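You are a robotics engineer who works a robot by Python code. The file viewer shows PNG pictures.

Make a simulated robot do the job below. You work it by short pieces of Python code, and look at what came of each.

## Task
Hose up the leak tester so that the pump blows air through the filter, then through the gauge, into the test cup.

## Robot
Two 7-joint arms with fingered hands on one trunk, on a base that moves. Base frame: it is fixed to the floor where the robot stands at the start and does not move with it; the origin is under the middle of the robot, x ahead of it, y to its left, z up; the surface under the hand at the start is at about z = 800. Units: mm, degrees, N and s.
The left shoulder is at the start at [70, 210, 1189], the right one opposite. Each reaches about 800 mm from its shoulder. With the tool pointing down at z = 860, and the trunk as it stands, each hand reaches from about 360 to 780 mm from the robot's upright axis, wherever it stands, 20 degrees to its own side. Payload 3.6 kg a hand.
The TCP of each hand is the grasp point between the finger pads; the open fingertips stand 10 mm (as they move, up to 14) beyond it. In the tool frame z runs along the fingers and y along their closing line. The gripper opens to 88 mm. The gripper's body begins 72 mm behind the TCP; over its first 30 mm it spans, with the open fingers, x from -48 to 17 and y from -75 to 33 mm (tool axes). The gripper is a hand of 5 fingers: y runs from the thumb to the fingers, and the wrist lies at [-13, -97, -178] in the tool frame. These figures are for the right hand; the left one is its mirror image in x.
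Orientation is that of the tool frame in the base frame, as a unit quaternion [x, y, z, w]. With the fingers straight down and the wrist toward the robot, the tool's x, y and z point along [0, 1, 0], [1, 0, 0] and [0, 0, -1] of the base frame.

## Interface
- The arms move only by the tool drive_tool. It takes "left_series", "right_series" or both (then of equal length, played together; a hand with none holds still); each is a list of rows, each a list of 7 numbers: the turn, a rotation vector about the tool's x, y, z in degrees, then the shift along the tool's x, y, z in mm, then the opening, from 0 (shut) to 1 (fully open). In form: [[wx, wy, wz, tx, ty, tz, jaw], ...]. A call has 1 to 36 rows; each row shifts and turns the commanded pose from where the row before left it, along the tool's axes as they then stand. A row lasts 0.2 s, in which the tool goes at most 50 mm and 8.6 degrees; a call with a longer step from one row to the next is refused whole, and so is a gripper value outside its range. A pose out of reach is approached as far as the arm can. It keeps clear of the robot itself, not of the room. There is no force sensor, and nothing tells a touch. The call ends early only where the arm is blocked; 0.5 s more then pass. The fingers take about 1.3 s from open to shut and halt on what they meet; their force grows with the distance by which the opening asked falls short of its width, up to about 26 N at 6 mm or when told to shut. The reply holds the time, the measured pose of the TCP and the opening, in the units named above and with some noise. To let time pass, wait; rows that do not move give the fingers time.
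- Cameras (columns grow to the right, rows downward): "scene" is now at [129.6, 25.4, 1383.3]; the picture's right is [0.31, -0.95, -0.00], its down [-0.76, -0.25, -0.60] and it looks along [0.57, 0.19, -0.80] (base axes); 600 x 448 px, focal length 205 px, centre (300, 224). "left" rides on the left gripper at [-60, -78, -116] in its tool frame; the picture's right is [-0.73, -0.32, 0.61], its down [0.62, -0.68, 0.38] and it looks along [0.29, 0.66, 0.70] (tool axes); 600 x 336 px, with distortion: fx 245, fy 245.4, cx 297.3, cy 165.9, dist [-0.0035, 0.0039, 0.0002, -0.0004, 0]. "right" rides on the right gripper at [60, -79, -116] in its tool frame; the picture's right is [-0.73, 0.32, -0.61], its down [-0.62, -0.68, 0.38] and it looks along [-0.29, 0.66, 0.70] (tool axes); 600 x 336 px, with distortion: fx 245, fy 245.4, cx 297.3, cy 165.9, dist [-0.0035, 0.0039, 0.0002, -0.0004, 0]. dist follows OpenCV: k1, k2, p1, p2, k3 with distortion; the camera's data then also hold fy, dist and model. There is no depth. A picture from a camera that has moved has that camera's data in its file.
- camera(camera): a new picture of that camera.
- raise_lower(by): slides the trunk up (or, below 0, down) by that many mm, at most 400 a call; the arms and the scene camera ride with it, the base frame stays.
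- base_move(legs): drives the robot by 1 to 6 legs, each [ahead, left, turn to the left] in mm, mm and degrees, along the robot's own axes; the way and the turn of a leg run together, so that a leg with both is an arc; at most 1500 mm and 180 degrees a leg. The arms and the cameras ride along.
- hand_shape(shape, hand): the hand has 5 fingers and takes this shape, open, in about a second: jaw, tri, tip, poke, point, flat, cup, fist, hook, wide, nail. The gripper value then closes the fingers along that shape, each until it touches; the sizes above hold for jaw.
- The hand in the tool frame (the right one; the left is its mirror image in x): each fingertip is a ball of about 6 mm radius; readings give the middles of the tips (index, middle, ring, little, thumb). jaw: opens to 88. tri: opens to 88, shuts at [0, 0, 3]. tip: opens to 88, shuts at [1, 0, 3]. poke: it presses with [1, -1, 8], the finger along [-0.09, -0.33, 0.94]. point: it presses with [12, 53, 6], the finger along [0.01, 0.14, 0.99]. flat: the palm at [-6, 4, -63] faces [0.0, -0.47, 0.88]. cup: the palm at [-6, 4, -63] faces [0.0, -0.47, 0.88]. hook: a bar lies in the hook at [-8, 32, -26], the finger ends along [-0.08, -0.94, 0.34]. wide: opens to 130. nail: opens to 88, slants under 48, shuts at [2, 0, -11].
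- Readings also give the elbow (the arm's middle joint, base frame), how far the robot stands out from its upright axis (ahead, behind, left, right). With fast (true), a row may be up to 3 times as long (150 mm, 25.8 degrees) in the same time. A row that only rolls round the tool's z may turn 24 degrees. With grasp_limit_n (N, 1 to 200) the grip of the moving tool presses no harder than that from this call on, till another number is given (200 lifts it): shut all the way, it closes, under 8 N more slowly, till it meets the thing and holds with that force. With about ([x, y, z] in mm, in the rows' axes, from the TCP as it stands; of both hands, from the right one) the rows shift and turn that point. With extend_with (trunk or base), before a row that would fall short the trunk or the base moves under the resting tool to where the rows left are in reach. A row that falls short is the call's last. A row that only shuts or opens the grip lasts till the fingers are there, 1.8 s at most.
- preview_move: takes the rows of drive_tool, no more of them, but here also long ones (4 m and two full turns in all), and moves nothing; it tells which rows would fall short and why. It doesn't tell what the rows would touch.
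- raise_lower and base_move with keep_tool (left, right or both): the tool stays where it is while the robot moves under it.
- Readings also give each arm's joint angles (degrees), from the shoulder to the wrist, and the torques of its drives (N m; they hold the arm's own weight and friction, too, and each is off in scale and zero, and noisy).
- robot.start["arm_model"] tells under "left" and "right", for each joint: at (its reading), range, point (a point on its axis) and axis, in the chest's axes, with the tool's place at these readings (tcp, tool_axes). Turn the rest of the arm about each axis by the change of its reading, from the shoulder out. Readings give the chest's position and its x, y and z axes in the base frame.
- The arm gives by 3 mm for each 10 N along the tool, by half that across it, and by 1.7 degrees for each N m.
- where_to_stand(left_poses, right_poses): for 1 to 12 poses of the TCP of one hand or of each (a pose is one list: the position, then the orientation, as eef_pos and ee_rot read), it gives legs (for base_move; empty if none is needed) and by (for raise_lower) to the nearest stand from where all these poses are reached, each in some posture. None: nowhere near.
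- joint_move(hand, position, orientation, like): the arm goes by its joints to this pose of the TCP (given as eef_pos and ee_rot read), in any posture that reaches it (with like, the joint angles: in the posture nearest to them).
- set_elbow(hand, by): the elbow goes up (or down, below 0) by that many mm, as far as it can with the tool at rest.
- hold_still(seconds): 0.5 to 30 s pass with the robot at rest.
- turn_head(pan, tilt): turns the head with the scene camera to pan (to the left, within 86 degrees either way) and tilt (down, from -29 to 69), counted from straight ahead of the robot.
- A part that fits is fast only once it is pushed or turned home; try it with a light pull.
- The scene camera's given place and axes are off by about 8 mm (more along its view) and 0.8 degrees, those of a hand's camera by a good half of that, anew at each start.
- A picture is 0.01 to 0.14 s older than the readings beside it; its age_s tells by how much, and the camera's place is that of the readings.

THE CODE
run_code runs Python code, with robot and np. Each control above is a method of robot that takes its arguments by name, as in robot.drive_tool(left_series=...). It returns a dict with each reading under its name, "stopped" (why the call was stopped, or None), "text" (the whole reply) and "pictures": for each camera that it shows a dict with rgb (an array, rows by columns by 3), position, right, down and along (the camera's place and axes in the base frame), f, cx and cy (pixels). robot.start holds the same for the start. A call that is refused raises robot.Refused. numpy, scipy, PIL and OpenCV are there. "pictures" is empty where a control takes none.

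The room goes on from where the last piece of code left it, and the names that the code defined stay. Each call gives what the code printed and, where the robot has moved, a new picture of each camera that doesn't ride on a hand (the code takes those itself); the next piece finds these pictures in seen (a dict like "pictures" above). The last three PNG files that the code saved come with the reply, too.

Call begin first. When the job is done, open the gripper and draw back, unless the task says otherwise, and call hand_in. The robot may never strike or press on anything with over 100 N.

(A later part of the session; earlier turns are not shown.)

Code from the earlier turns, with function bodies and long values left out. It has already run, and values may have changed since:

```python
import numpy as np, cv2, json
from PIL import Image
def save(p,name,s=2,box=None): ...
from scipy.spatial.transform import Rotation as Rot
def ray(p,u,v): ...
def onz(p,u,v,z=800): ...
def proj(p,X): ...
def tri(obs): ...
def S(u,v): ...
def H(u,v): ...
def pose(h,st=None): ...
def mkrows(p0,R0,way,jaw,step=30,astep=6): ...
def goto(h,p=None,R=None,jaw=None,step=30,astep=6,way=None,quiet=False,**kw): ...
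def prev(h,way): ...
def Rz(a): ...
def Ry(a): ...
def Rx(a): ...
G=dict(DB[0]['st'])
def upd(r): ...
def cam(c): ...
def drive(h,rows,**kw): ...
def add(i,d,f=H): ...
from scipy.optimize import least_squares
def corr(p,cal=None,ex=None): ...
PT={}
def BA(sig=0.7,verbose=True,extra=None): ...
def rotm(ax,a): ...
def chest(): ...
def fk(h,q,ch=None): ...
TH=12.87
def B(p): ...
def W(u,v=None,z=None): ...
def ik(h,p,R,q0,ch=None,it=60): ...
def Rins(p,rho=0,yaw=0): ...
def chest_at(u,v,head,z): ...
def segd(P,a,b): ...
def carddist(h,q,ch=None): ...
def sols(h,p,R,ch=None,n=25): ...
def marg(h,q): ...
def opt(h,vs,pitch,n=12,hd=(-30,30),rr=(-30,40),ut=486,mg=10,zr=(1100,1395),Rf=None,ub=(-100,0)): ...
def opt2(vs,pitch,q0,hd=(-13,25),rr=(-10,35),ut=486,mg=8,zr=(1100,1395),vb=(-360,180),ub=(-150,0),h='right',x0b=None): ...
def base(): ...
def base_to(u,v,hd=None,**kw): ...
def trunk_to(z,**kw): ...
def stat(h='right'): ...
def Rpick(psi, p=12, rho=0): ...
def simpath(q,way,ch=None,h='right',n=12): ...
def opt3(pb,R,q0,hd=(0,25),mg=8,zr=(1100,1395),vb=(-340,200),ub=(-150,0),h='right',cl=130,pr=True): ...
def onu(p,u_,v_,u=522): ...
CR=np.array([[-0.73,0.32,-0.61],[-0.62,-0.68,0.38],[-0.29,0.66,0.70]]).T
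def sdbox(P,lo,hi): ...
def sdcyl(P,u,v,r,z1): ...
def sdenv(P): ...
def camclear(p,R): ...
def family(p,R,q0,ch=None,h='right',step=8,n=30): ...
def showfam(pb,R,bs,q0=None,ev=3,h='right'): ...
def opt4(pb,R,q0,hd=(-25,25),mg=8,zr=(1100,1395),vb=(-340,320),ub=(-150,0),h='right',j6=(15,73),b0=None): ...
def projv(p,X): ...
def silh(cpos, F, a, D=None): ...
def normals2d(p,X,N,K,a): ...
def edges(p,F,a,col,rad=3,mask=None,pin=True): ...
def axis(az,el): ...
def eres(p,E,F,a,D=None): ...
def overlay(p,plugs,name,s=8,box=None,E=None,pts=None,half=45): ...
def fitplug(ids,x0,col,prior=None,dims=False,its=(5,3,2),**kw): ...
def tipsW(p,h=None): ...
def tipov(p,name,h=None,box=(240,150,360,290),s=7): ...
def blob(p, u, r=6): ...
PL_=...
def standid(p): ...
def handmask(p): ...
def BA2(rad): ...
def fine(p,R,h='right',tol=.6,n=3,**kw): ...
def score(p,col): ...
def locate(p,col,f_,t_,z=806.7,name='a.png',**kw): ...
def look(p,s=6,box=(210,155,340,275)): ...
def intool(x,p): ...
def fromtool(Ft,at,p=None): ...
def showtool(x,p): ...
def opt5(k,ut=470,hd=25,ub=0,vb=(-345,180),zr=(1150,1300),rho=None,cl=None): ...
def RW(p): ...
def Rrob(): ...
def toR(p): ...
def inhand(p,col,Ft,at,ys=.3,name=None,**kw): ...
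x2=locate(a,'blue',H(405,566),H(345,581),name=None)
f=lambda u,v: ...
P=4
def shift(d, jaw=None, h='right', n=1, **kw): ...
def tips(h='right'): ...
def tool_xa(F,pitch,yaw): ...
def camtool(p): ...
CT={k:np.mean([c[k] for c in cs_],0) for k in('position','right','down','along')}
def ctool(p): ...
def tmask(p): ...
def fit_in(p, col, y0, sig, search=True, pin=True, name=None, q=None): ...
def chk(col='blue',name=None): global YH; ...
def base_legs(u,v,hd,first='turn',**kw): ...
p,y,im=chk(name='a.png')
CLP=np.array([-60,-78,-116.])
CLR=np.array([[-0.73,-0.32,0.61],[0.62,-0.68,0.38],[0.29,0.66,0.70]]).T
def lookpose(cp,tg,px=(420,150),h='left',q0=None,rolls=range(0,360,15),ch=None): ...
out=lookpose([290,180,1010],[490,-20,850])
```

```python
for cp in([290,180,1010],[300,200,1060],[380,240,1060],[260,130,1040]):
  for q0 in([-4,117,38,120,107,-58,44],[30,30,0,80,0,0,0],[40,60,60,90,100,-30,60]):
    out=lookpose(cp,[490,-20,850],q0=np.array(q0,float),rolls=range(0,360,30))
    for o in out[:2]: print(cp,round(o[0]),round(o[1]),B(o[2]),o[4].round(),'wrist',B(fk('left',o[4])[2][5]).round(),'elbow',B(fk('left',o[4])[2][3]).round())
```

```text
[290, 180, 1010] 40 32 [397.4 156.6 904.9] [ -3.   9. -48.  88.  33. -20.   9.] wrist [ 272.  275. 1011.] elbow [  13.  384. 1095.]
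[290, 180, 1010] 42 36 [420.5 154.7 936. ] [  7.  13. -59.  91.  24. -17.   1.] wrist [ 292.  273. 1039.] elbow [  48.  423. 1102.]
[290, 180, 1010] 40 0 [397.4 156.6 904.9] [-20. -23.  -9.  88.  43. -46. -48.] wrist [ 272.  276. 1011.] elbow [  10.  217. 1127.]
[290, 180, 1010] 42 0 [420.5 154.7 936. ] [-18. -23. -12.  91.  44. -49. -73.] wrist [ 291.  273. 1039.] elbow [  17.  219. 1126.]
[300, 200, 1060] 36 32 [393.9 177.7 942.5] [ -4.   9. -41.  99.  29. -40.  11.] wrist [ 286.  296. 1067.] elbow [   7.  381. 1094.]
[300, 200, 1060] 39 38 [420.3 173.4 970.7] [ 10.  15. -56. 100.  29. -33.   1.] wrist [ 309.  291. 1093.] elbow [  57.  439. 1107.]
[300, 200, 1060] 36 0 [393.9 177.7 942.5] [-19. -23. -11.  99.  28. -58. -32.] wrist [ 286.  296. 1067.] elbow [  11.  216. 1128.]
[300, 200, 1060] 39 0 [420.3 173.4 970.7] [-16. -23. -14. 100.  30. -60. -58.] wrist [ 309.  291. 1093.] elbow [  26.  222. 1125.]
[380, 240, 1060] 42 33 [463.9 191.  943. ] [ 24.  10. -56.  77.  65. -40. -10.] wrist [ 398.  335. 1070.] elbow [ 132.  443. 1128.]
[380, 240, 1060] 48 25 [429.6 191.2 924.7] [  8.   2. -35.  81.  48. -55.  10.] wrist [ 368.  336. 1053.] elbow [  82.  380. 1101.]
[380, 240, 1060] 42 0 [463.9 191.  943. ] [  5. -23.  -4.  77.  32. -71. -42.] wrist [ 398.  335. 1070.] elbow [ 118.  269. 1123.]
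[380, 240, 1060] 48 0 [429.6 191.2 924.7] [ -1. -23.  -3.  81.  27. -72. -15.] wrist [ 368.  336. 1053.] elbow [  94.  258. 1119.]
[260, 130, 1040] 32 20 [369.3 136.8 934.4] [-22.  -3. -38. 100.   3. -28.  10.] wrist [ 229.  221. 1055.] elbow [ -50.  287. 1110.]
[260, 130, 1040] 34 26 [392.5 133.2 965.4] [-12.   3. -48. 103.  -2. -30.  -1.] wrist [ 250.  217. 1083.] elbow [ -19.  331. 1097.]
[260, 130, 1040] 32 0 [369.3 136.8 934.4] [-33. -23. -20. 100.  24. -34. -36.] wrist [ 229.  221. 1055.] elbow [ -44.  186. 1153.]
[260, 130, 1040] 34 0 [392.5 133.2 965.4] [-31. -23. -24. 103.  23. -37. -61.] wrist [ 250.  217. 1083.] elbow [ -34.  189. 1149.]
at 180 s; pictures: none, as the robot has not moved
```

```python
o=lookpose([300,200,1060],[490,-20,850],q0=np.array([30,30,0,80,0,0,0.]),rolls=range(0,360,30))[0]
way=[(W(380,300,1100),o[3]),(o[2],o[3])]
t=prev('left',way); print(t)
if 'every row' in t:
    goto('left',way=way,jaw=0.1,step=40); stat('left')
    l=cam('left'); p,y,im=chk(); save(l,'a.png')
    t_,R_=pose('right'); F,a_=tool_xa(y[:3],*y[3:])
    overlay(corr(l),[(t_+R_@F,R_@a_),(W(x2[:3]),axis(*x2[3:5]))],'b.png',s=8,half=55)
```

```text
left hand would fall short: row 1, 2 (row 1: joint 1, 2 at its end (1 is at the shoulder); short by 37.0 mm and 4.0 degrees; another posture of the arm reaches the last pose; with extend_with the robot looks for a place from which the rows are in reach)
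left fingertips at the last pose, as now bent (base frame): [[394.0, 266.0, 950.0], [394.0, 277.0, 941.0], [393.0, 290.0, 936.0], [387.0, 309.0, 941.0], [296.0, 255.0, 934.0]]
at 180 s; pictures: scene
```

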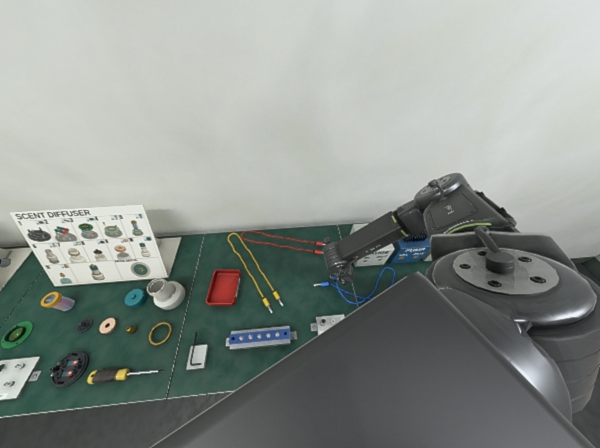

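```python
def jcheck(h,q1,n=8):
    q0=np.array(G[h+'_joint angles'])
    for t in np.linspace(0,1,n):
        p_,R_,pts,_=fk(h,q0+(q1-q0)*t); print('  tcp',B(p_).round(),'wrist',B(pts[5]).round(),'elbow',B(pts[3]).round())
def jmove(h,p,R,like):
    r=upd(robot.joint_move(hand=h,position=list(map(float,p)),orientation=list(map(float,Rot.from_matrix(R).as_quat())),like=list(map(float,like)))); print(r['stopped']); stat(h)
pw=W(400,300,1110); qw=ik('left',pw,o[3],o[4]); print(qw); jcheck('left',qw)
```

```text
[  6.1  21.1 -26.2 125.6  45.4 -67.6  21.2]
  tcp [ 283.  536. 1329.] wrist [ 186.  548. 1507.] elbow [ -77.  535. 1634.]
  tcp [ 283.  539. 1292.] wrist [ 186.  576. 1466.] elbow [ -89.  595. 1565.]
  tcp [ 289.  532. 1248.] wrist [ 191.  590. 1417.] elbow [ -90.  634. 1482.]
  tcp [ 301.  513. 1202.] wrist [ 203.  587. 1363.] elbow [ -82.  648. 1391.]
  tcp [ 320.  478. 1159.] wrist [ 221.  567. 1312.] elbow [ -63.  637. 1302.]
  tcp [ 345.  429. 1126.] wrist [ 242.  530. 1270.] elbow [ -37.  601. 1222.]
  tcp [ 372.  368. 1108.] wrist [ 267.  478. 1242.] elbow [  -5.  544. 1157.]
  tcp [ 400.  300. 1110.] wrist [ 292.  418. 1235.] elbow [  30.  471. 1115.]
at 180 s; pictures: none, as the robot has not moved
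```

```python
jmove('left',pw,o[3],qw)
goto('left',o[2],o[3],jaw=0.1,step=40); stat('left')
l=cam('left'); p,y,im=chk(); save(l,'a.png')
t_,R_=pose('right'); F,a_=tool_xa(y[:3],*y[3:])
overlay(corr(l),[(t_+R_@F,R_@a_),(W(x2[:3]),axis(*x2[3:5]))],'b.png',s=8,half=55)
```

```text
Traceback (most recent call last):
  File "code54", line 2, in <module>
    jmove('left',pw,o[3],qw)
    ~~~~~^^^^^^^^^^^^^^^^^^^
  File "code53", line 7, in jmove
    r=upd(robot.joint_move(hand=h,position=list(map(float,p)),orientation=list(map(float,Rot.from_matrix(R).as_quat())),like=list(map(float,like)))); print(r['stopped']); stat(h)
          ~~~~~~~~~~~~~~~~^^^^^^^^^^^^^^^^^^^^^^^^^^^^^^^^^^^^^^^^^^^^^^^^^^^^^^^^^^^^^^^^^^^^^^^^^^^^^^^^^^^^^^^^^^^^^^^^^^^^^^^^^^^^^^^^^^^^^^^^^
Refused: it found no way there; nothing moved
at 180 s; pictures: scene
```

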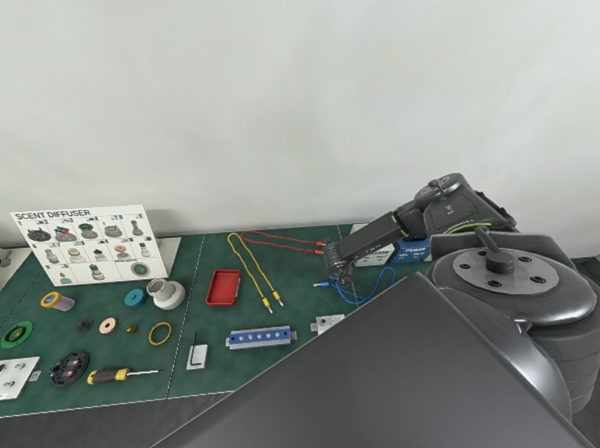

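```python
goto('left',W(400,500,1250),o[3],jaw=0.1,step=40); stat('left')
r=upd(robot.set_elbow(hand='left',by=-300)); print(r['stopped']); stat('left')
print(prev('left',[(pw,o[3]),(o[2],o[3])]))
```

```text
left at [ 278.7  577.7 1250.6] err [0.1 1.2 0.6] ang 0.3 open 7.4 q [-50.7, 113.9, 37.4, 113.5, 147.6, -24.7, -17.4]
left tcp [ 400.4  501.1 1250.6] q [-51. 114.  37. 114. 148. -25. -17.] elbow [  17.  657. 1473.] wrist [ 291.  618. 1376.] card 847 705 open 7.4
None
left tcp [ 400.7  501.3 1250.7] q [-64. 109.  56. 114. 132. -30.  -4.] elbow [   8.  664. 1436.] wrist [ 291.  619. 1376.] card 848 704 open 7.4
left hand would fall short: row 1, 2 (row 1: joint 1, 2 at its end (1 is at the shoulder); short by 43.0 mm and 0.0 degrees; another posture of the arm reaches the last pose; with extend_with the robot looks for a place from which the rows are in reach)
left fingertips at the last pose, as now bent (base frame): [[354.0, 258.0, 942.0], [353.0, 269.0, 933.0], [352.0, 283.0, 929.0], [351.0, 299.0, 930.0], [333.0, 259.0, 936.0]]
at 184 s; pictures: scene
```

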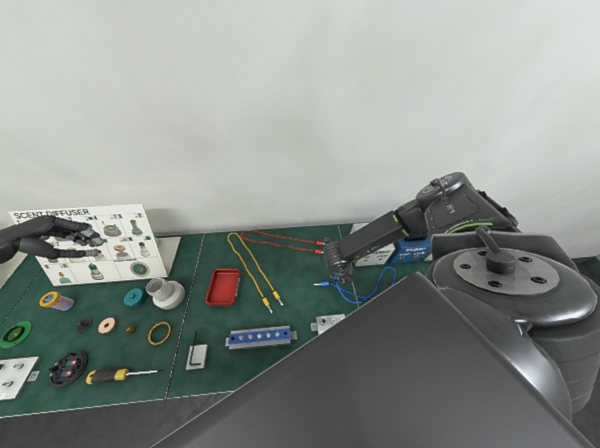

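```python
done=False
for pb in([400,500,1200],[420,400,1150],[400,300,1110],[330,480,1130]):
    f=family(W(pb),o[3],qw,h='left')
    f=[q for q in f if marg('left',q)>8 and q[1]<80]
    print(pb,len(f))
    for q in f[::max(1,len(f)//4)][::-1]:
        try:
            jmove('left',W(pb),o[3],q); done=True; break
        except robot.Refused as e: print('  ',q.round(),e)
    if done: break
print(prev('left',[(pw,o[3]),(o[2],o[3])]))
```

```text
[400, 500, 1200] 26
None
left tcp [ 400.   500.  1200.5] q [ 23.  51. -15. 112.  88. -65.  10.] elbow [  15.  612. 1228.] wrist [ 291.  615. 1327.] card 827 703 open 7.4
every row is in reach
left fingertips at the last pose, as now bent (base frame): [[354.0, 256.0, 944.0], [354.0, 267.0, 936.0], [353.0, 281.0, 931.0], [351.0, 297.0, 932.0], [333.0, 257.0, 939.0]]
at 187 s; pictures: scene
```

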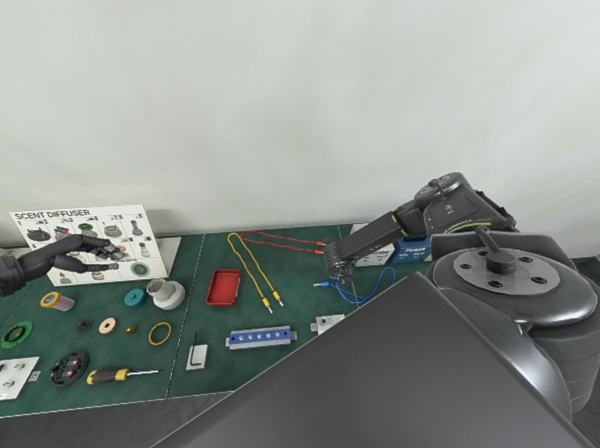

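```python
goto('left',way=[(pw,o[3]),(o[2],o[3])],step=40); stat('left')
l=cam('left'); p,y,im=chk(); save(l,'a.png')
t_,R_=pose('right'); F,a_=tool_xa(y[:3],*y[3:])
overlay(corr(l),[(t_+R_@F,R_@a_),(W(x2[:3]),axis(*x2[3:5]))],'b.png',s=8,half=55)
```

```text
left at [343.2 260.5 942.3] err [-1.3 -0.5 -0.2] ang 0.3 open 7.4 q [1.9, 14.8, -50.7, 99.8, 25.8, -35.3, 25.0]
left tcp [392.6 177.5 942.3] q [  2.  15. -51. 100.  26. -35.  25.] elbow [  21.  419. 1099.] wrist [ 284.  294. 1067.] card 467 660 open 7.4
t 190.2 open 8.5 [  7.7   8.1   4.5  -6.6   8.4   2.6  -0.3 -13.6   3.3] F [13.7 -4.8  4. ] pitch 3.9 yaw -4.0 tip [43.6 -6.9  6.1] n 36 res 0.18
at 190 s; pictures: scene, a.png, b.png
```

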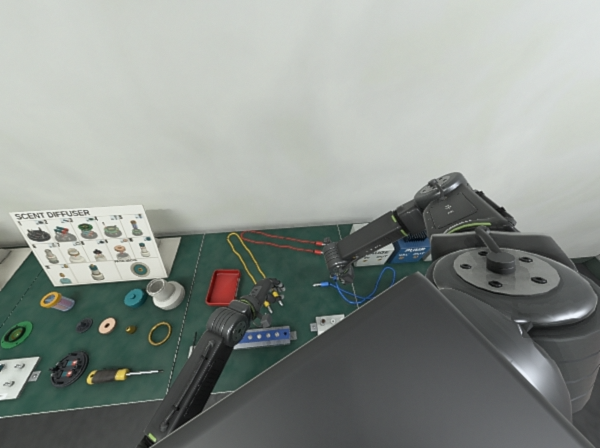

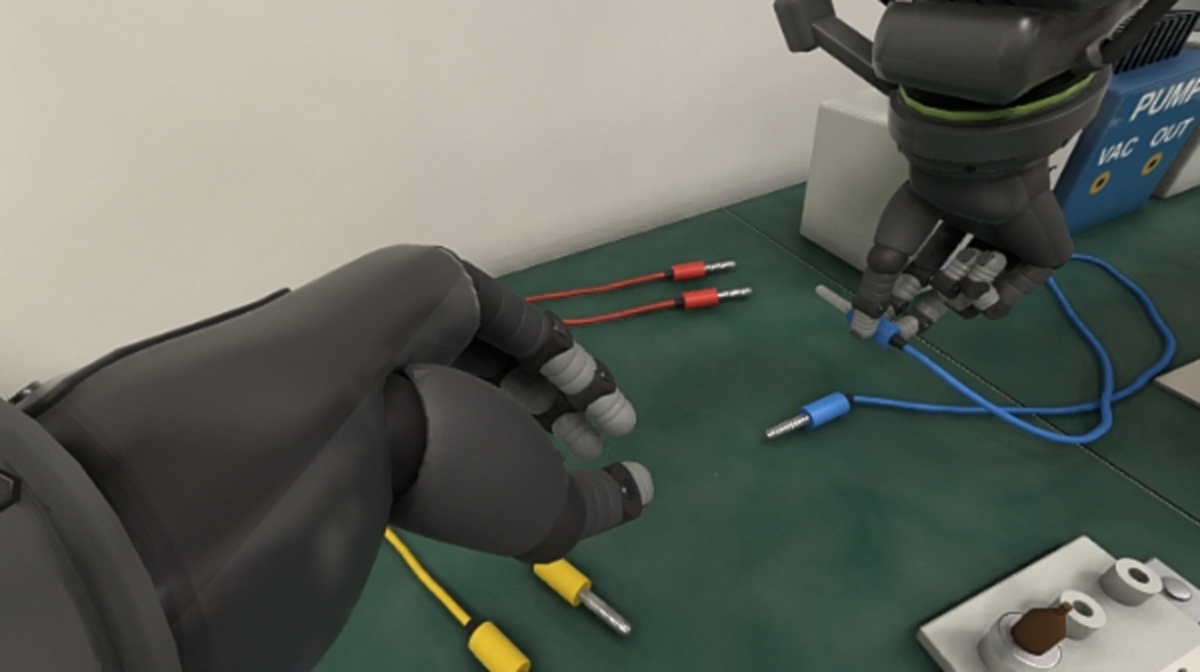

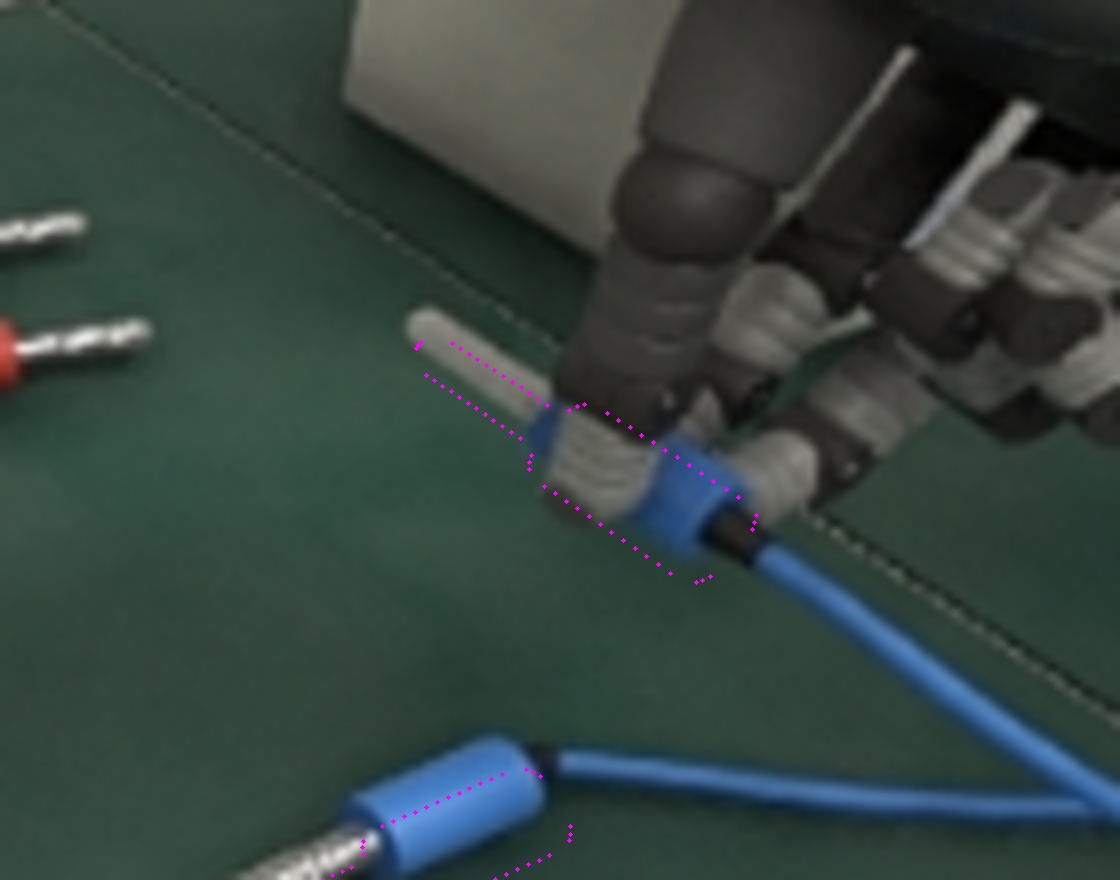

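```python
x2=locate(p,'blue',H(473,563),H(422,650),name=None)
xr1=locate(p,'red',H(25,142),H(143,107),name=None); xr2=locate(p,'red',H(135,268),H(240,223),name=None); print(PL_['r1'][1],PL_['r2'][1])
refs=[(x2,'blue'),(xr1,'red'),(xr2,'red')]
def align(l,refs,pts,e0):
    ex=np.array(e0,float)
    for rad in(4,3,2):
        q=corr(l,ex=ex); Es=[edges(q,W(x[:3]),axis(*x[3:5]),c,rad) for x,c in refs]
        def f(e):
            q=corr(l,ex=e)
            return np.concatenate([eres(q,E,W(x[:3]),axis(*x[3:5]))/1.0 for E,(x,c) in zip(Es,refs)]+[(projv(q,X)-u)/.5 for X,u in pts]+[e/[3,3,3,.4,.4,.4]])
        s=least_squares(f,ex,loss='soft_l1'); ex=s.x
    with np.printoptions(precision=2): print('ex',ex,[len(E) for E in Es],np.median(np.abs(s.fun)))
    return ex
pts=[(PT['vac'],np.array(blob(l,H(1100,183),8))),(PT['pOUT'],np.array(blob(l,H(1152,164),8)))]
print([projv(corr(l),X)-u for X,u in pts])
ex=align(l,refs,pts,[0,0,0,-.6,0,0]); ql=corr(l,ex=ex)
def toolview(q,t,R):
    o=dict(q); o['position']=R.T@(q['position']-t)
    for k in('right','down','along'): o[k]=R.T@q[k]
    return o
qr=corr(p); 
# tool pose that goes with the right picture
Rc=np.array([qr['right'],qr['down'],qr['along']]).T@np.linalg.inv(np.array([CT['right'],CT['down'],CT['along']]).T); tc=qr['position']-Rc@CT['position']
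qlt=toolview(ql,tc,Rc); y2=y.copy()
for rad in(4,3,2):
    E1=edges(ctool(p),*tool_xa(y2[:3],*y2[3:]),'blue',rad,mask=tmask(p)); E2=edges(qlt,*tool_xa(y2[:3],*y2[3:]),'blue',rad,mask=lambda u,k:k<2 and u[0]<440)
    y2=least_squares(lambda y:np.r_[eres(ctool(p),E1,*tool_xa(y[:3],*y[3:])),eres(qlt,E2,*tool_xa(y[:3],*y[3:]))]/.5,y2,loss='soft_l1').x
F,a_=tool_xa(y2[:3],*y2[3:]); print(y2,'tip',F+30*a_,len(E1),len(E2))
overlay(qlt,[(F,a_)],'a.png',s=10,half=35,E=E2); overlay(ctool(p),[(F,a_)],'b.png',7,(210,155,340,275),E=E1);
```

```text
fit [456.1  31.  806.7  91.    0. ] n [55] med res 0.09
fit [ 637.9   -3.9  806.7 -106.4   -0. ] n [34] med res 0.12
fit [ 595.5    9.   806.7 -106.3   -0. ] n [59] med res 0.11
[np.float64(639.4735540259728), np.float64(-5.947509497191202), np.float64(806.2069236606346), np.float64(-106.20458317697758), np.float64(-0.2143468282075652)] [np.float64(597.102849078701), np.float64(6.459110346088068), np.float64(806.139611551795), np.float64(-106.6632469573235), np.float64(0.13372450343241662)]
[array([0.3, 2.5]), array([-0.6,  1.6])]
ex [-0.35  4.22 -1.61 -0.09 -0.07 -0.12] [56, 63, 63] 0.14148173962322957
[14.2 -4.6  4.5  2.6 -4.9] tip [44.1 -7.1  5.8] 36 36
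at 190 s; pictures: a.png, b.png
```

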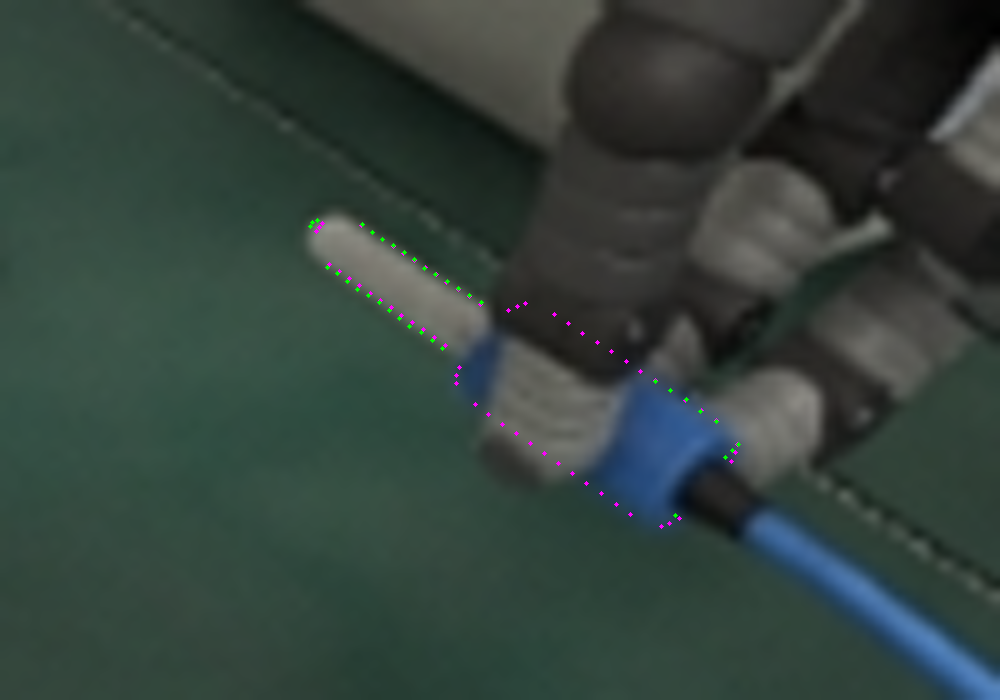

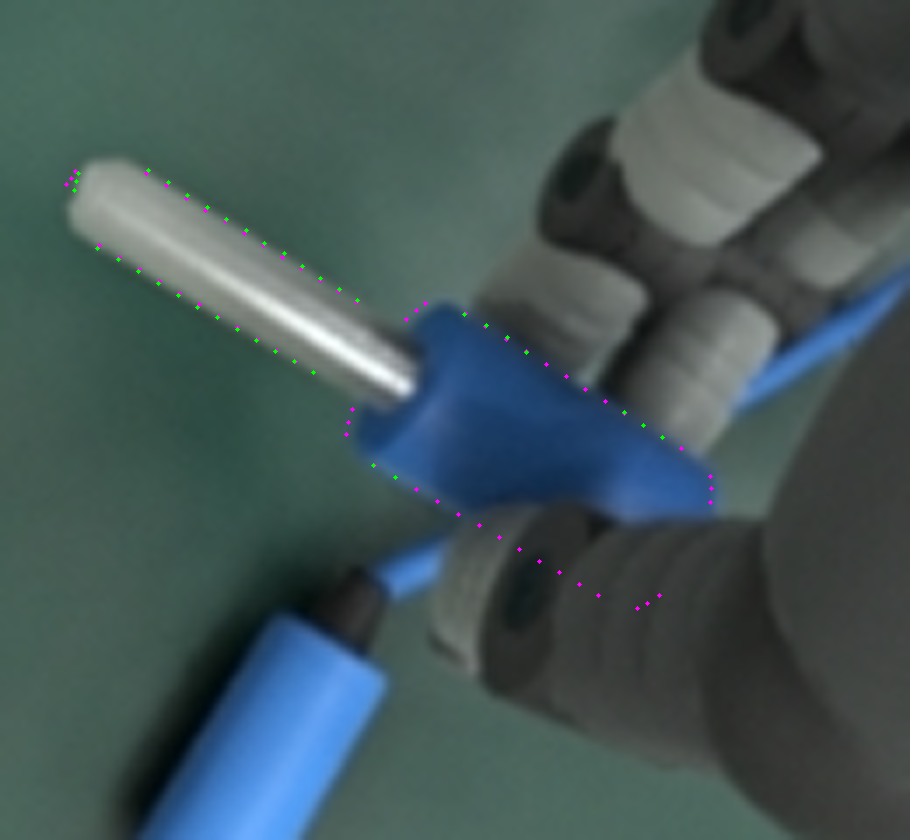

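```python
YH=np.array([14,-4.6,4.4,2.8,-4.7])
RL=o[3]
goto('left',way=[(pw,RL),(W(380,420,1180),RL)],step=45,quiet=True); stat('left')
goto('right',W(465,-20,975),Rins(P,20)); stat()
base_legs(45,-200,25); stat()
upd(robot.turn_head(pan=-35,tilt=55))
p,y,im=chk(); save(p,'a.png')
```

```text
left tcp [ 380.7  418.3 1179.8] q [ 17.  49. -20. 126.  76. -60.  23.] elbow [   3.  599. 1210.] wrist [ 272.  536. 1306.] card 748 705 open 7.4
right at [458.5  85.7 976.1] err [0.7 1.6 1.1] ang 0.4 open 8.5 q [65.1, 70.3, -110.8, 123.4, -128.6, 77.0, 2.1]
right tcp [466.1 -18.6 976.1] q [  65.   70. -111.  123. -129.   77.    2.] elbow [ 413. -232. 1337.] wrist [ 441.   11. 1177.] card 205 274 open 8.5
base [  49.4 -200.5   24.6] None t 197.1
right tcp [ 471.3 -352.6  976.7] q [  65.   70. -111.  123. -128.   77.    2.] elbow [ 419. -565. 1336.] wrist [ 447. -322. 1176.] card 147 279 open 8.5
t 198.4 open 8.5 [  7.7   8.1   4.5  -6.6   8.4   2.6  -1.5 -14.7   3.3] F [13.6 -4.5  4.4] pitch 2.7 yaw -4.7 tip [43.5 -7.   5.7] n 41 res 0.28
at 198 s; pictures: scene, a.png
```

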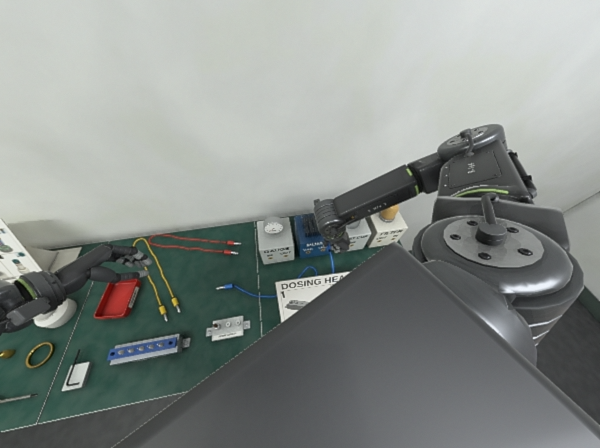

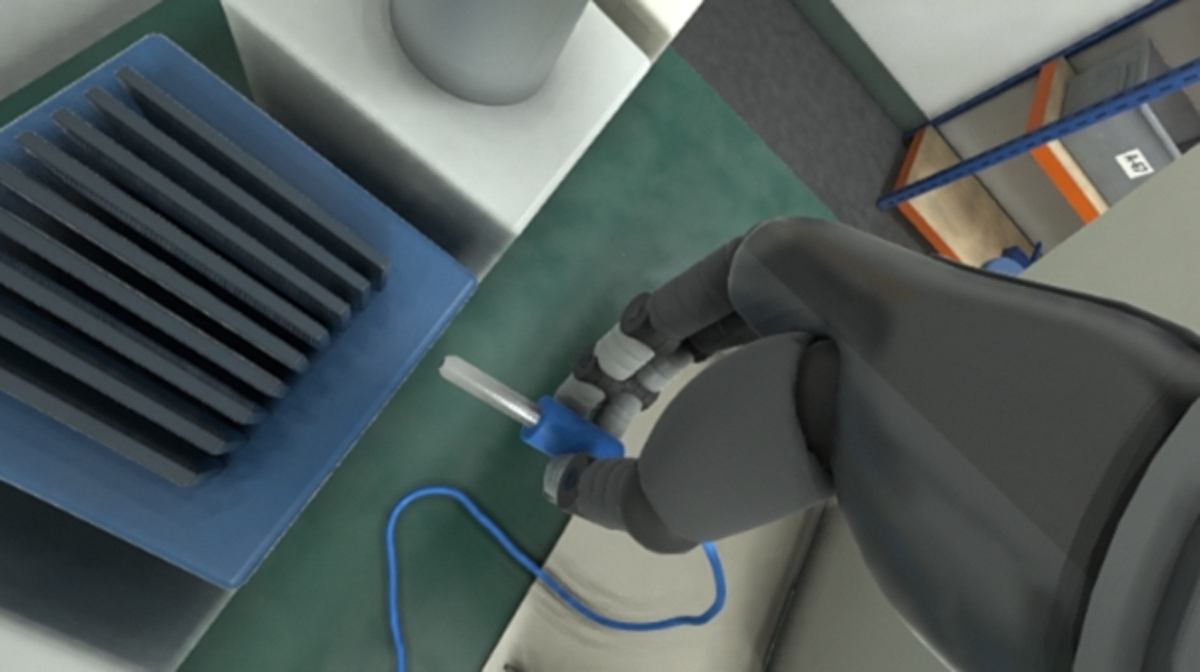

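```python
def Rplug(y,rho,az=0,el=0):
    # tool orientation that puts the held plug along +u, with roll rho
    R=Rins(y[3],rho); a=tool_xa(y[:3],*y[3:])[1]; w=R@a; u=axis(az,el)
    ax=np.cross(w,u); s=np.linalg.norm(ax)
    return rotm(ax/s,np.arcsin(s))@R if s>1e-6 else R
RI=Rplug(YH,20)
way=[(W(432,-350,950),RI),(W(432,-440,950),RI),(W(432,-300,950),RI)]
print(prev('right',way)); o_,ok=simpath(np.array(G['right_joint angles']),way); print(ok,min(min(carddist('right',q)) for q in o_))
views=[]
for w in way:
    goto('right',*w,quiet=True); upd(robot.hold_still(seconds=.5)); stat(); views.append(cam('right'))
for v_,n in zip(views,'abc'):
    im=overlay(corr(v_),[],n+'.png',2,(0,0,600,336),pts=[W(521.5,v,848.5) for v in(-215,-303.4,-364.3,-483.5,-604,-665)])
```

```text
every row is in reach
right fingertips at the last pose, as now bent (base frame): [[496.0, -201.0, 943.0], [482.0, -205.0, 944.0], [468.0, -214.0, 1002.0], [458.0, -216.0, 1006.0], [485.0, -182.0, 952.0]]
True 107.68798564023454
right tcp [ 431.5 -350.2  949.9] q [  60.   67. -112.  124. -130.   76.   10.] elbow [ 421. -561. 1319.] wrist [ 416. -320. 1152.] card 109 262 open 8.5
right tcp [ 432.5 -440.5  949.3] q [  58.   82. -113.  124. -134.   67.   -0.] elbow [ 371. -616. 1354.] wrist [ 418. -410. 1151.] card 111 287 open 8.6
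right tcp [ 432.1 -298.4  950.2] q [  69.   56. -120.  122. -125.   76.   19.] elbow [ 458. -508. 1315.] wrist [ 417. -269. 1151.] card 107 269 open 8.6
at 204 s; pictures: scene, a.png, b.png, c.png
```

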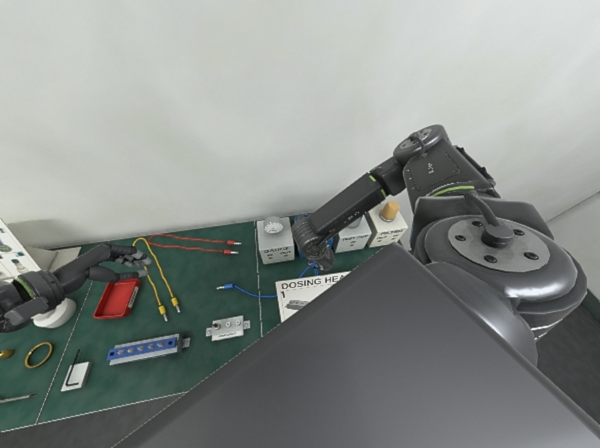

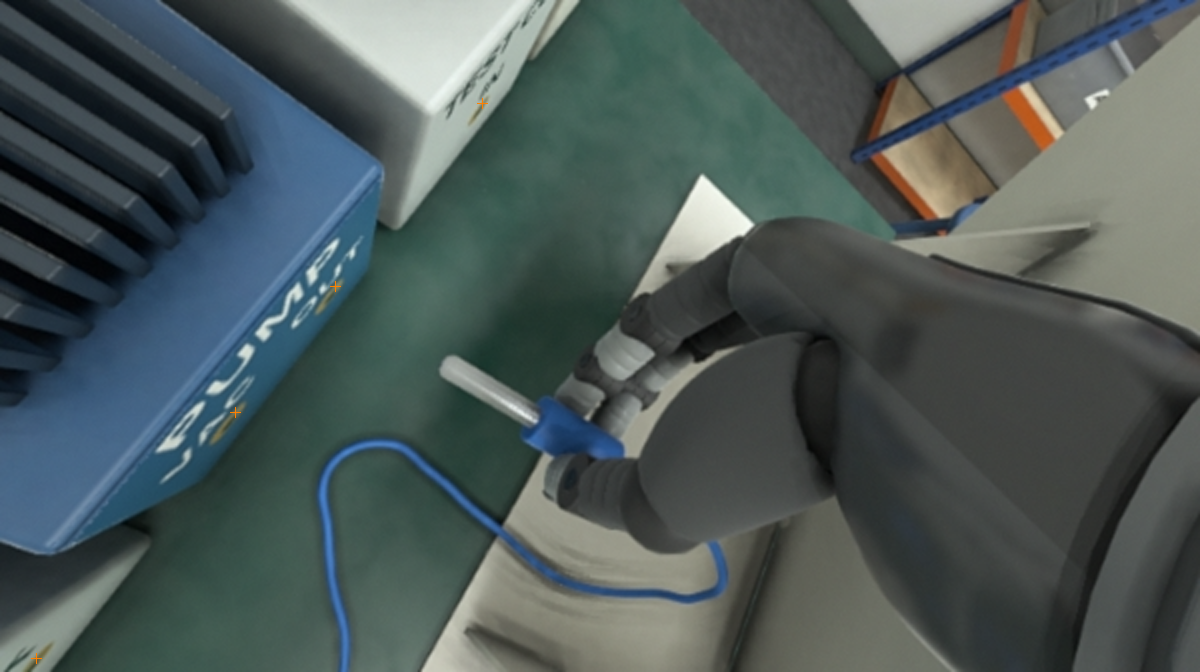

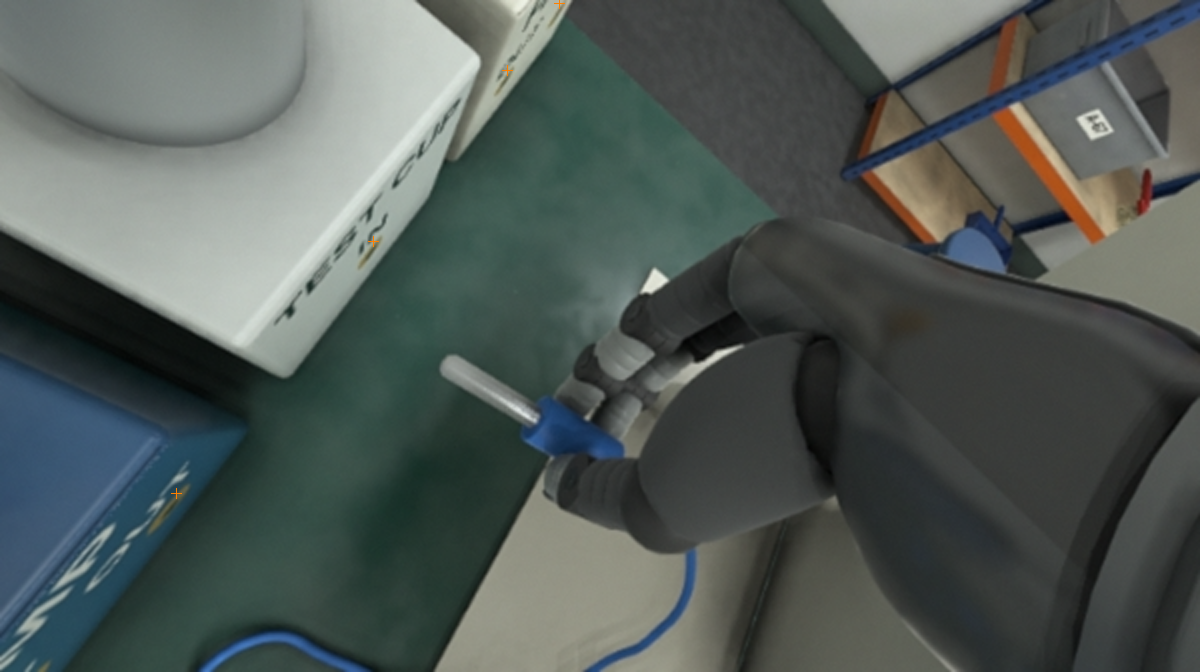

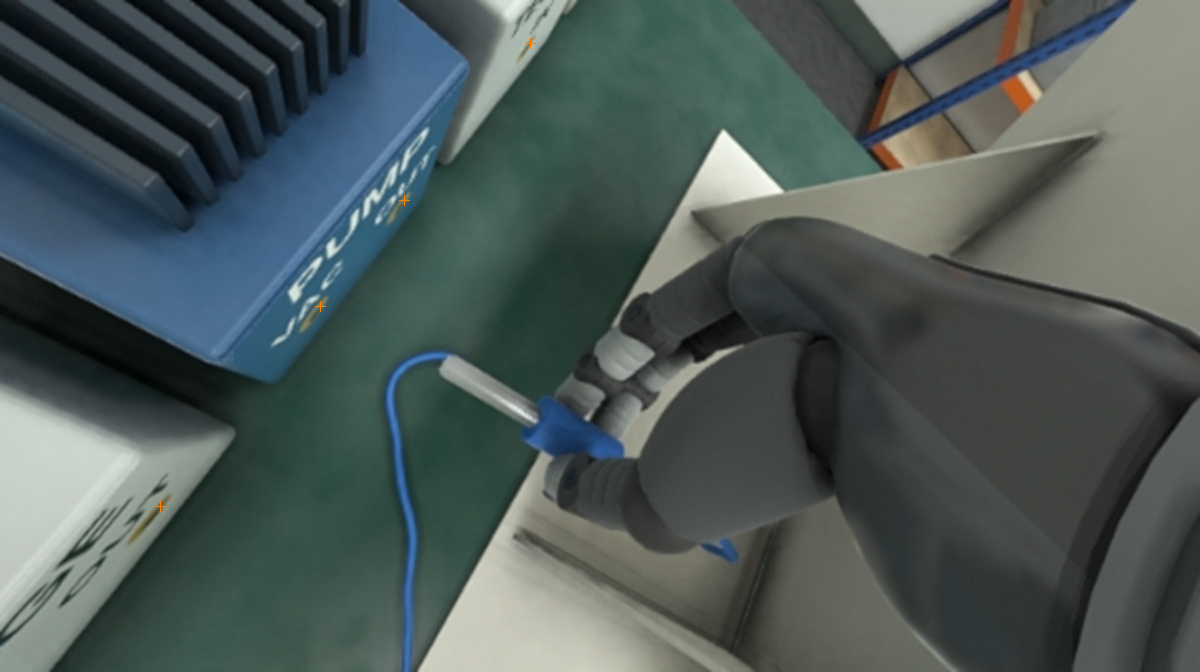

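```python
def ringc(p,X,q=None,it=4):
    # image centroid of the brass ring near the 3D guess X
    q=q or corr(p); c=projv(q,X); im=p['rgb'].astype(float); s=im[...,0]-im[...,2]
    ring=projv(q,X+np.array([W(0,11*np.cos(t),11*np.sin(t)) for t in np.linspace(0,6.28,24)]))-c
    yy,xx=np.mgrid[:s.shape[0],:s.shape[1]]
    for i in range(it):
        m=np.zeros(s.shape,np.uint8); cv2.fillConvexPoly(m,cv2.convexHull((ring+c).round().astype(np.int32)),1)
        m=cv2.dilate(m,np.ones((5,5) if i else (9,9),np.uint8))>0
        if m.sum()<10: return None
        v=s[m]; bg=np.percentile(v,30)
        if bg<-15:  # blue face: white letters must not count
            v=(np.minimum(im[...,0],im[...,1]+10)-im[...,2])[m]; lo=max(bg+.5*(v.max()-bg),-8)
        else: lo=bg+.4*(v.max()-bg)
        w=np.clip(v-lo,0,None); w=np.minimum(w,.6*w.max())
        if w.sum()<=0: return None
        c=np.array([(w*xx[m]).sum(),(w*yy[m]).sum()])/w.sum()
    return c
def ringviews(vs,X,name=None):
    obs=[];ims=[]
    for p in vs:
        q=corr(p); u=projv(q,X)
        if not(8<u[0]<592 and 8<u[1]<328): continue
        c=ringc(p,X)
        if c is None: continue
        obs.append((q,*c)); x0,y0=int(np.clip(c[0]-16,0,568)),int(np.clip(c[1]-16,0,304))
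        im=overlay(q,[],None,9,(x0,y0,x0+32,y0+32)); cv2.drawMarker(im,tuple(((c-[x0,y0]+.5)*9).round().astype(int).tolist()),(255,0,255),cv2.MARKER_CROSS,14,1); ims.append(im)
    if name: Image.fromarray(np.hstack(ims)).save(name)
    return obs,ims
rows=[]
for k,v in(('vac',-296),('pOUT',-357),('cIN',-477)):
    obs,ims=ringviews(views,W(521.5,v,848.5)); X,e=tri(obs); print(k,B(X),e,[B(onz(*o,848.5))[:2] for o in obs])
    rows.append(np.hstack(ims+[np.zeros_like(ims[0])]*(3-len(ims))))
Image.fromarray(np.vstack(rows)).save('a.png')
```

```text
vac [ 521.  -298.6  850.1] [0.2 0.2] [array([ 521. , -298.5]), array([ 521.5, -298.8])]
pOUT [ 520.7 -359.   849.5] [0.2 0.7 0.5] [array([ 520.9, -359.3]), array([ 520.1, -358.7]), array([ 521.3, -359.3])]
cIN [ 520.4 -478.   849.3] [0.3 0.9 0.7] [array([ 520.7, -478.8]), array([ 519.7, -478.1]), array([ 521.2, -478.5])]
at 204 s; pictures: a.png
```

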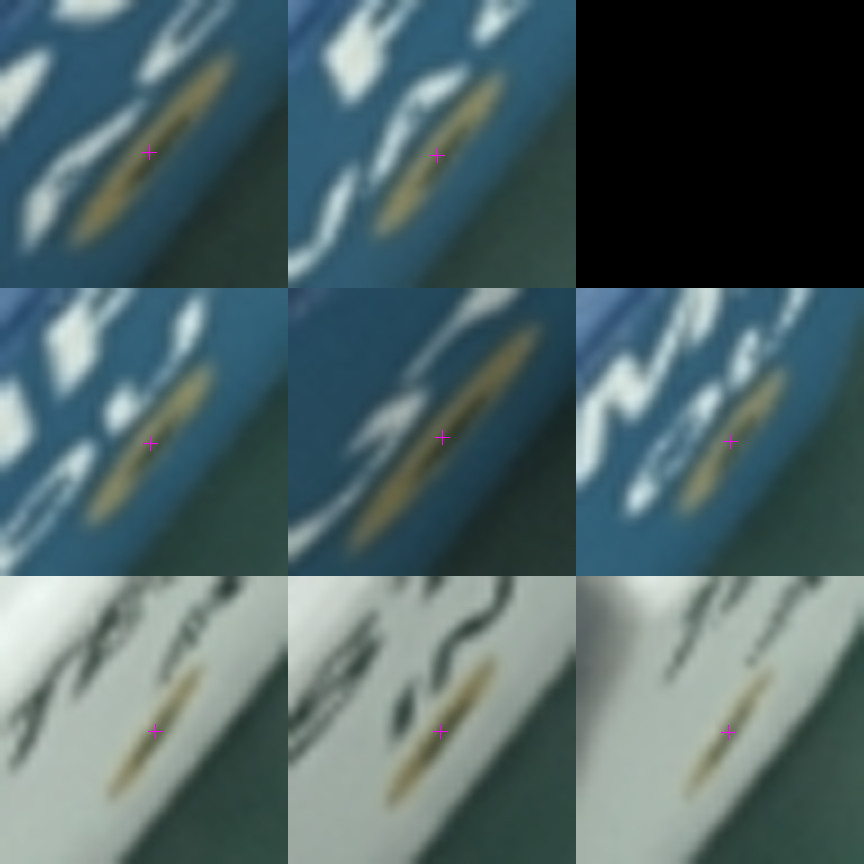

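```python
def tipt(y): F,a=tool_xa(y[:3],*y[3:]); return F+30*a
def tipnow(y): t,R=pose('right'); return B(t+R@tipt(y))
SO=np.array([520.7,-359.0,849.4])
goto('right',W(SO+[-22,0,90])-RI@tipt(YH),RI,quiet=True); stat()
goto('right',W(SO+[-22,0,0])-RI@tipt(YH),RI,step=20,quiet=True); stat()
p,y,im=chk(); save(p,'a.png'); print(tipnow(y))
out=lookpose([420,0,1080],SO,px=(440,170),q0=np.array([2,15,-51,100,26,-35,25.]),rolls=range(0,360,20))
for o in out[:6]: print(round(o[0]),round(o[1]),B(o[2]),o[4].round(),'wrist',B(fk('left',o[4])[2][5]).round(),'elbow',B(fk('left',o[4])[2][3]).round(),'card %.0f %.0f'%carddist('left',o[4]))
```

```text
right tcp [ 453.9 -365.7  941.7] q [  70.   66. -123.  119. -128.   70.    9.] elbow [ 434. -554. 1334.] wrist [ 441. -333. 1143.] card 120 281 open 8.6
right tcp [ 453.7 -361.3  851.1] q [  58.   55. -123.  102. -131.   59.   11.] elbow [ 444. -512. 1282.] wrist [ 440. -331. 1053.] card 96 237 open 8.6
t 206.7 open 8.6 [  7.7   8.1   4.5  -6.6   8.4   2.6  -1.5 -14.7   3.3] F [13.3 -4.6  4.3] pitch 2.8 yaw -5.1 tip [43.2 -7.3  5.8] n 34 res 0.18
[ 497.6 -356.4  849. ]
17 42 [495.9 -63.5 964.5] [ 35.  19. -62.  69. 101. -39. -21.] wrist [ 430.   96. 1071.] elbow [ 161.  165. 1164.] card 278 396
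25 38 [472.2 -61.5 951. ] [ 29.  20. -55.  73.  86. -43.   5.] wrist [ 409.   95. 1063.] elbow [ 136.  159. 1147.] card 272 398
28 41 [514.1 -70.7 983.6] [ 39.  18. -65.  66. 111. -39. -46.] wrist [ 448.   93. 1084.] elbow [ 180.  165. 1175.] card 280 390
41 29 [445.8 -65.  944.9] [ 20.  18. -46.  79.  72. -52.  29.] wrist [ 386.   90. 1062.] elbow [ 106.  141. 1128.] card 262 392
46 39 [ 524.5  -82.2 1006. ] [ 42.  16. -66.  67. 117. -41. -67.] wrist [ 461.   85. 1101.] elbow [ 191.  163. 1182.] card 279 386
60 18 [419.9 -73.5 946.8] [ 12.  15. -36.  85.  61. -63.  50.] wrist [ 366.   80. 1068.] elbow [  79.  113. 1110.] card 251 380
at 207 s; pictures: scene, a.png
```

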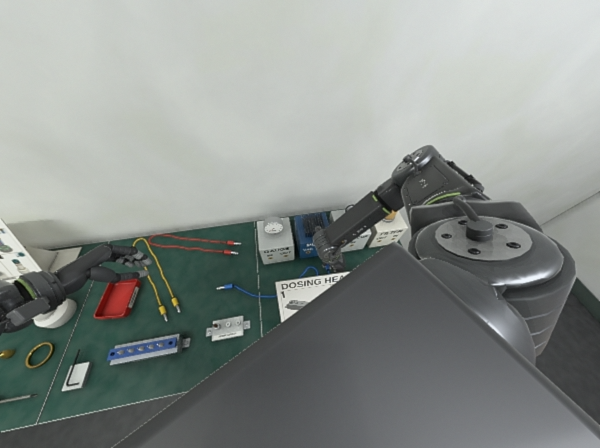

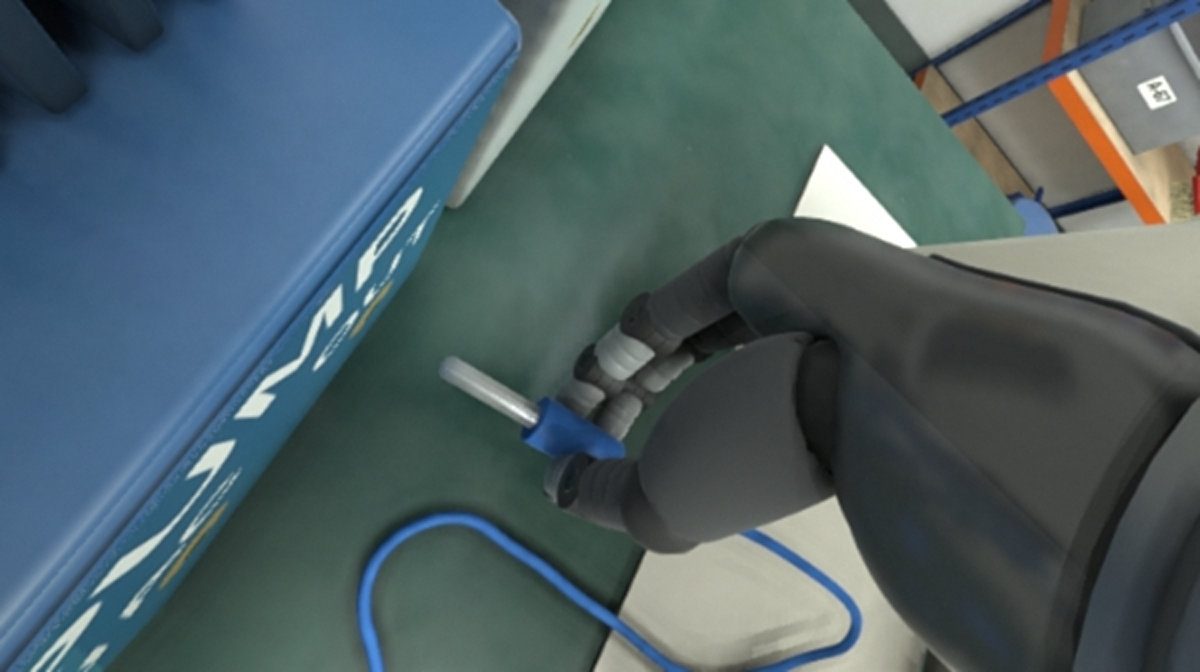

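```python
o=out[1]; way=[(W(450,0,1080),o[3]),(o[2],o[3])]
t=prev('left',way); print(t)
if 'every row' in t:
    goto('left',way=way,step=40,quiet=True); stat('left'); upd(robot.hold_still(seconds=.5))
    l=cam('left'); save(l,'a.png'); t_,R_=pose('right'); F,a_=tool_xa(y[:3],*y[3:])
    overlay(corr(l),[(t_+R_@F,R_@a_)],'b.png',s=12,half=30,pts=[W(SO)])
```

```text
every row is in reach
left fingertips at the last pose, as now bent (base frame): [[486.0, 41.0, 951.0], [483.0, 49.0, 940.0], [482.0, 60.0, 931.0], [480.0, 76.0, 927.0], [464.0, 42.0, 951.0]]
left tcp [473.5 -61.4 950.3] q [ 22.  14. -42.  74.  76. -52.   4.] elbow [ 122.  125. 1128.] wrist [ 406.   93. 1065.] card 268 372 open 7.4
at 210 s; pictures: scene, a.png, b.png
```

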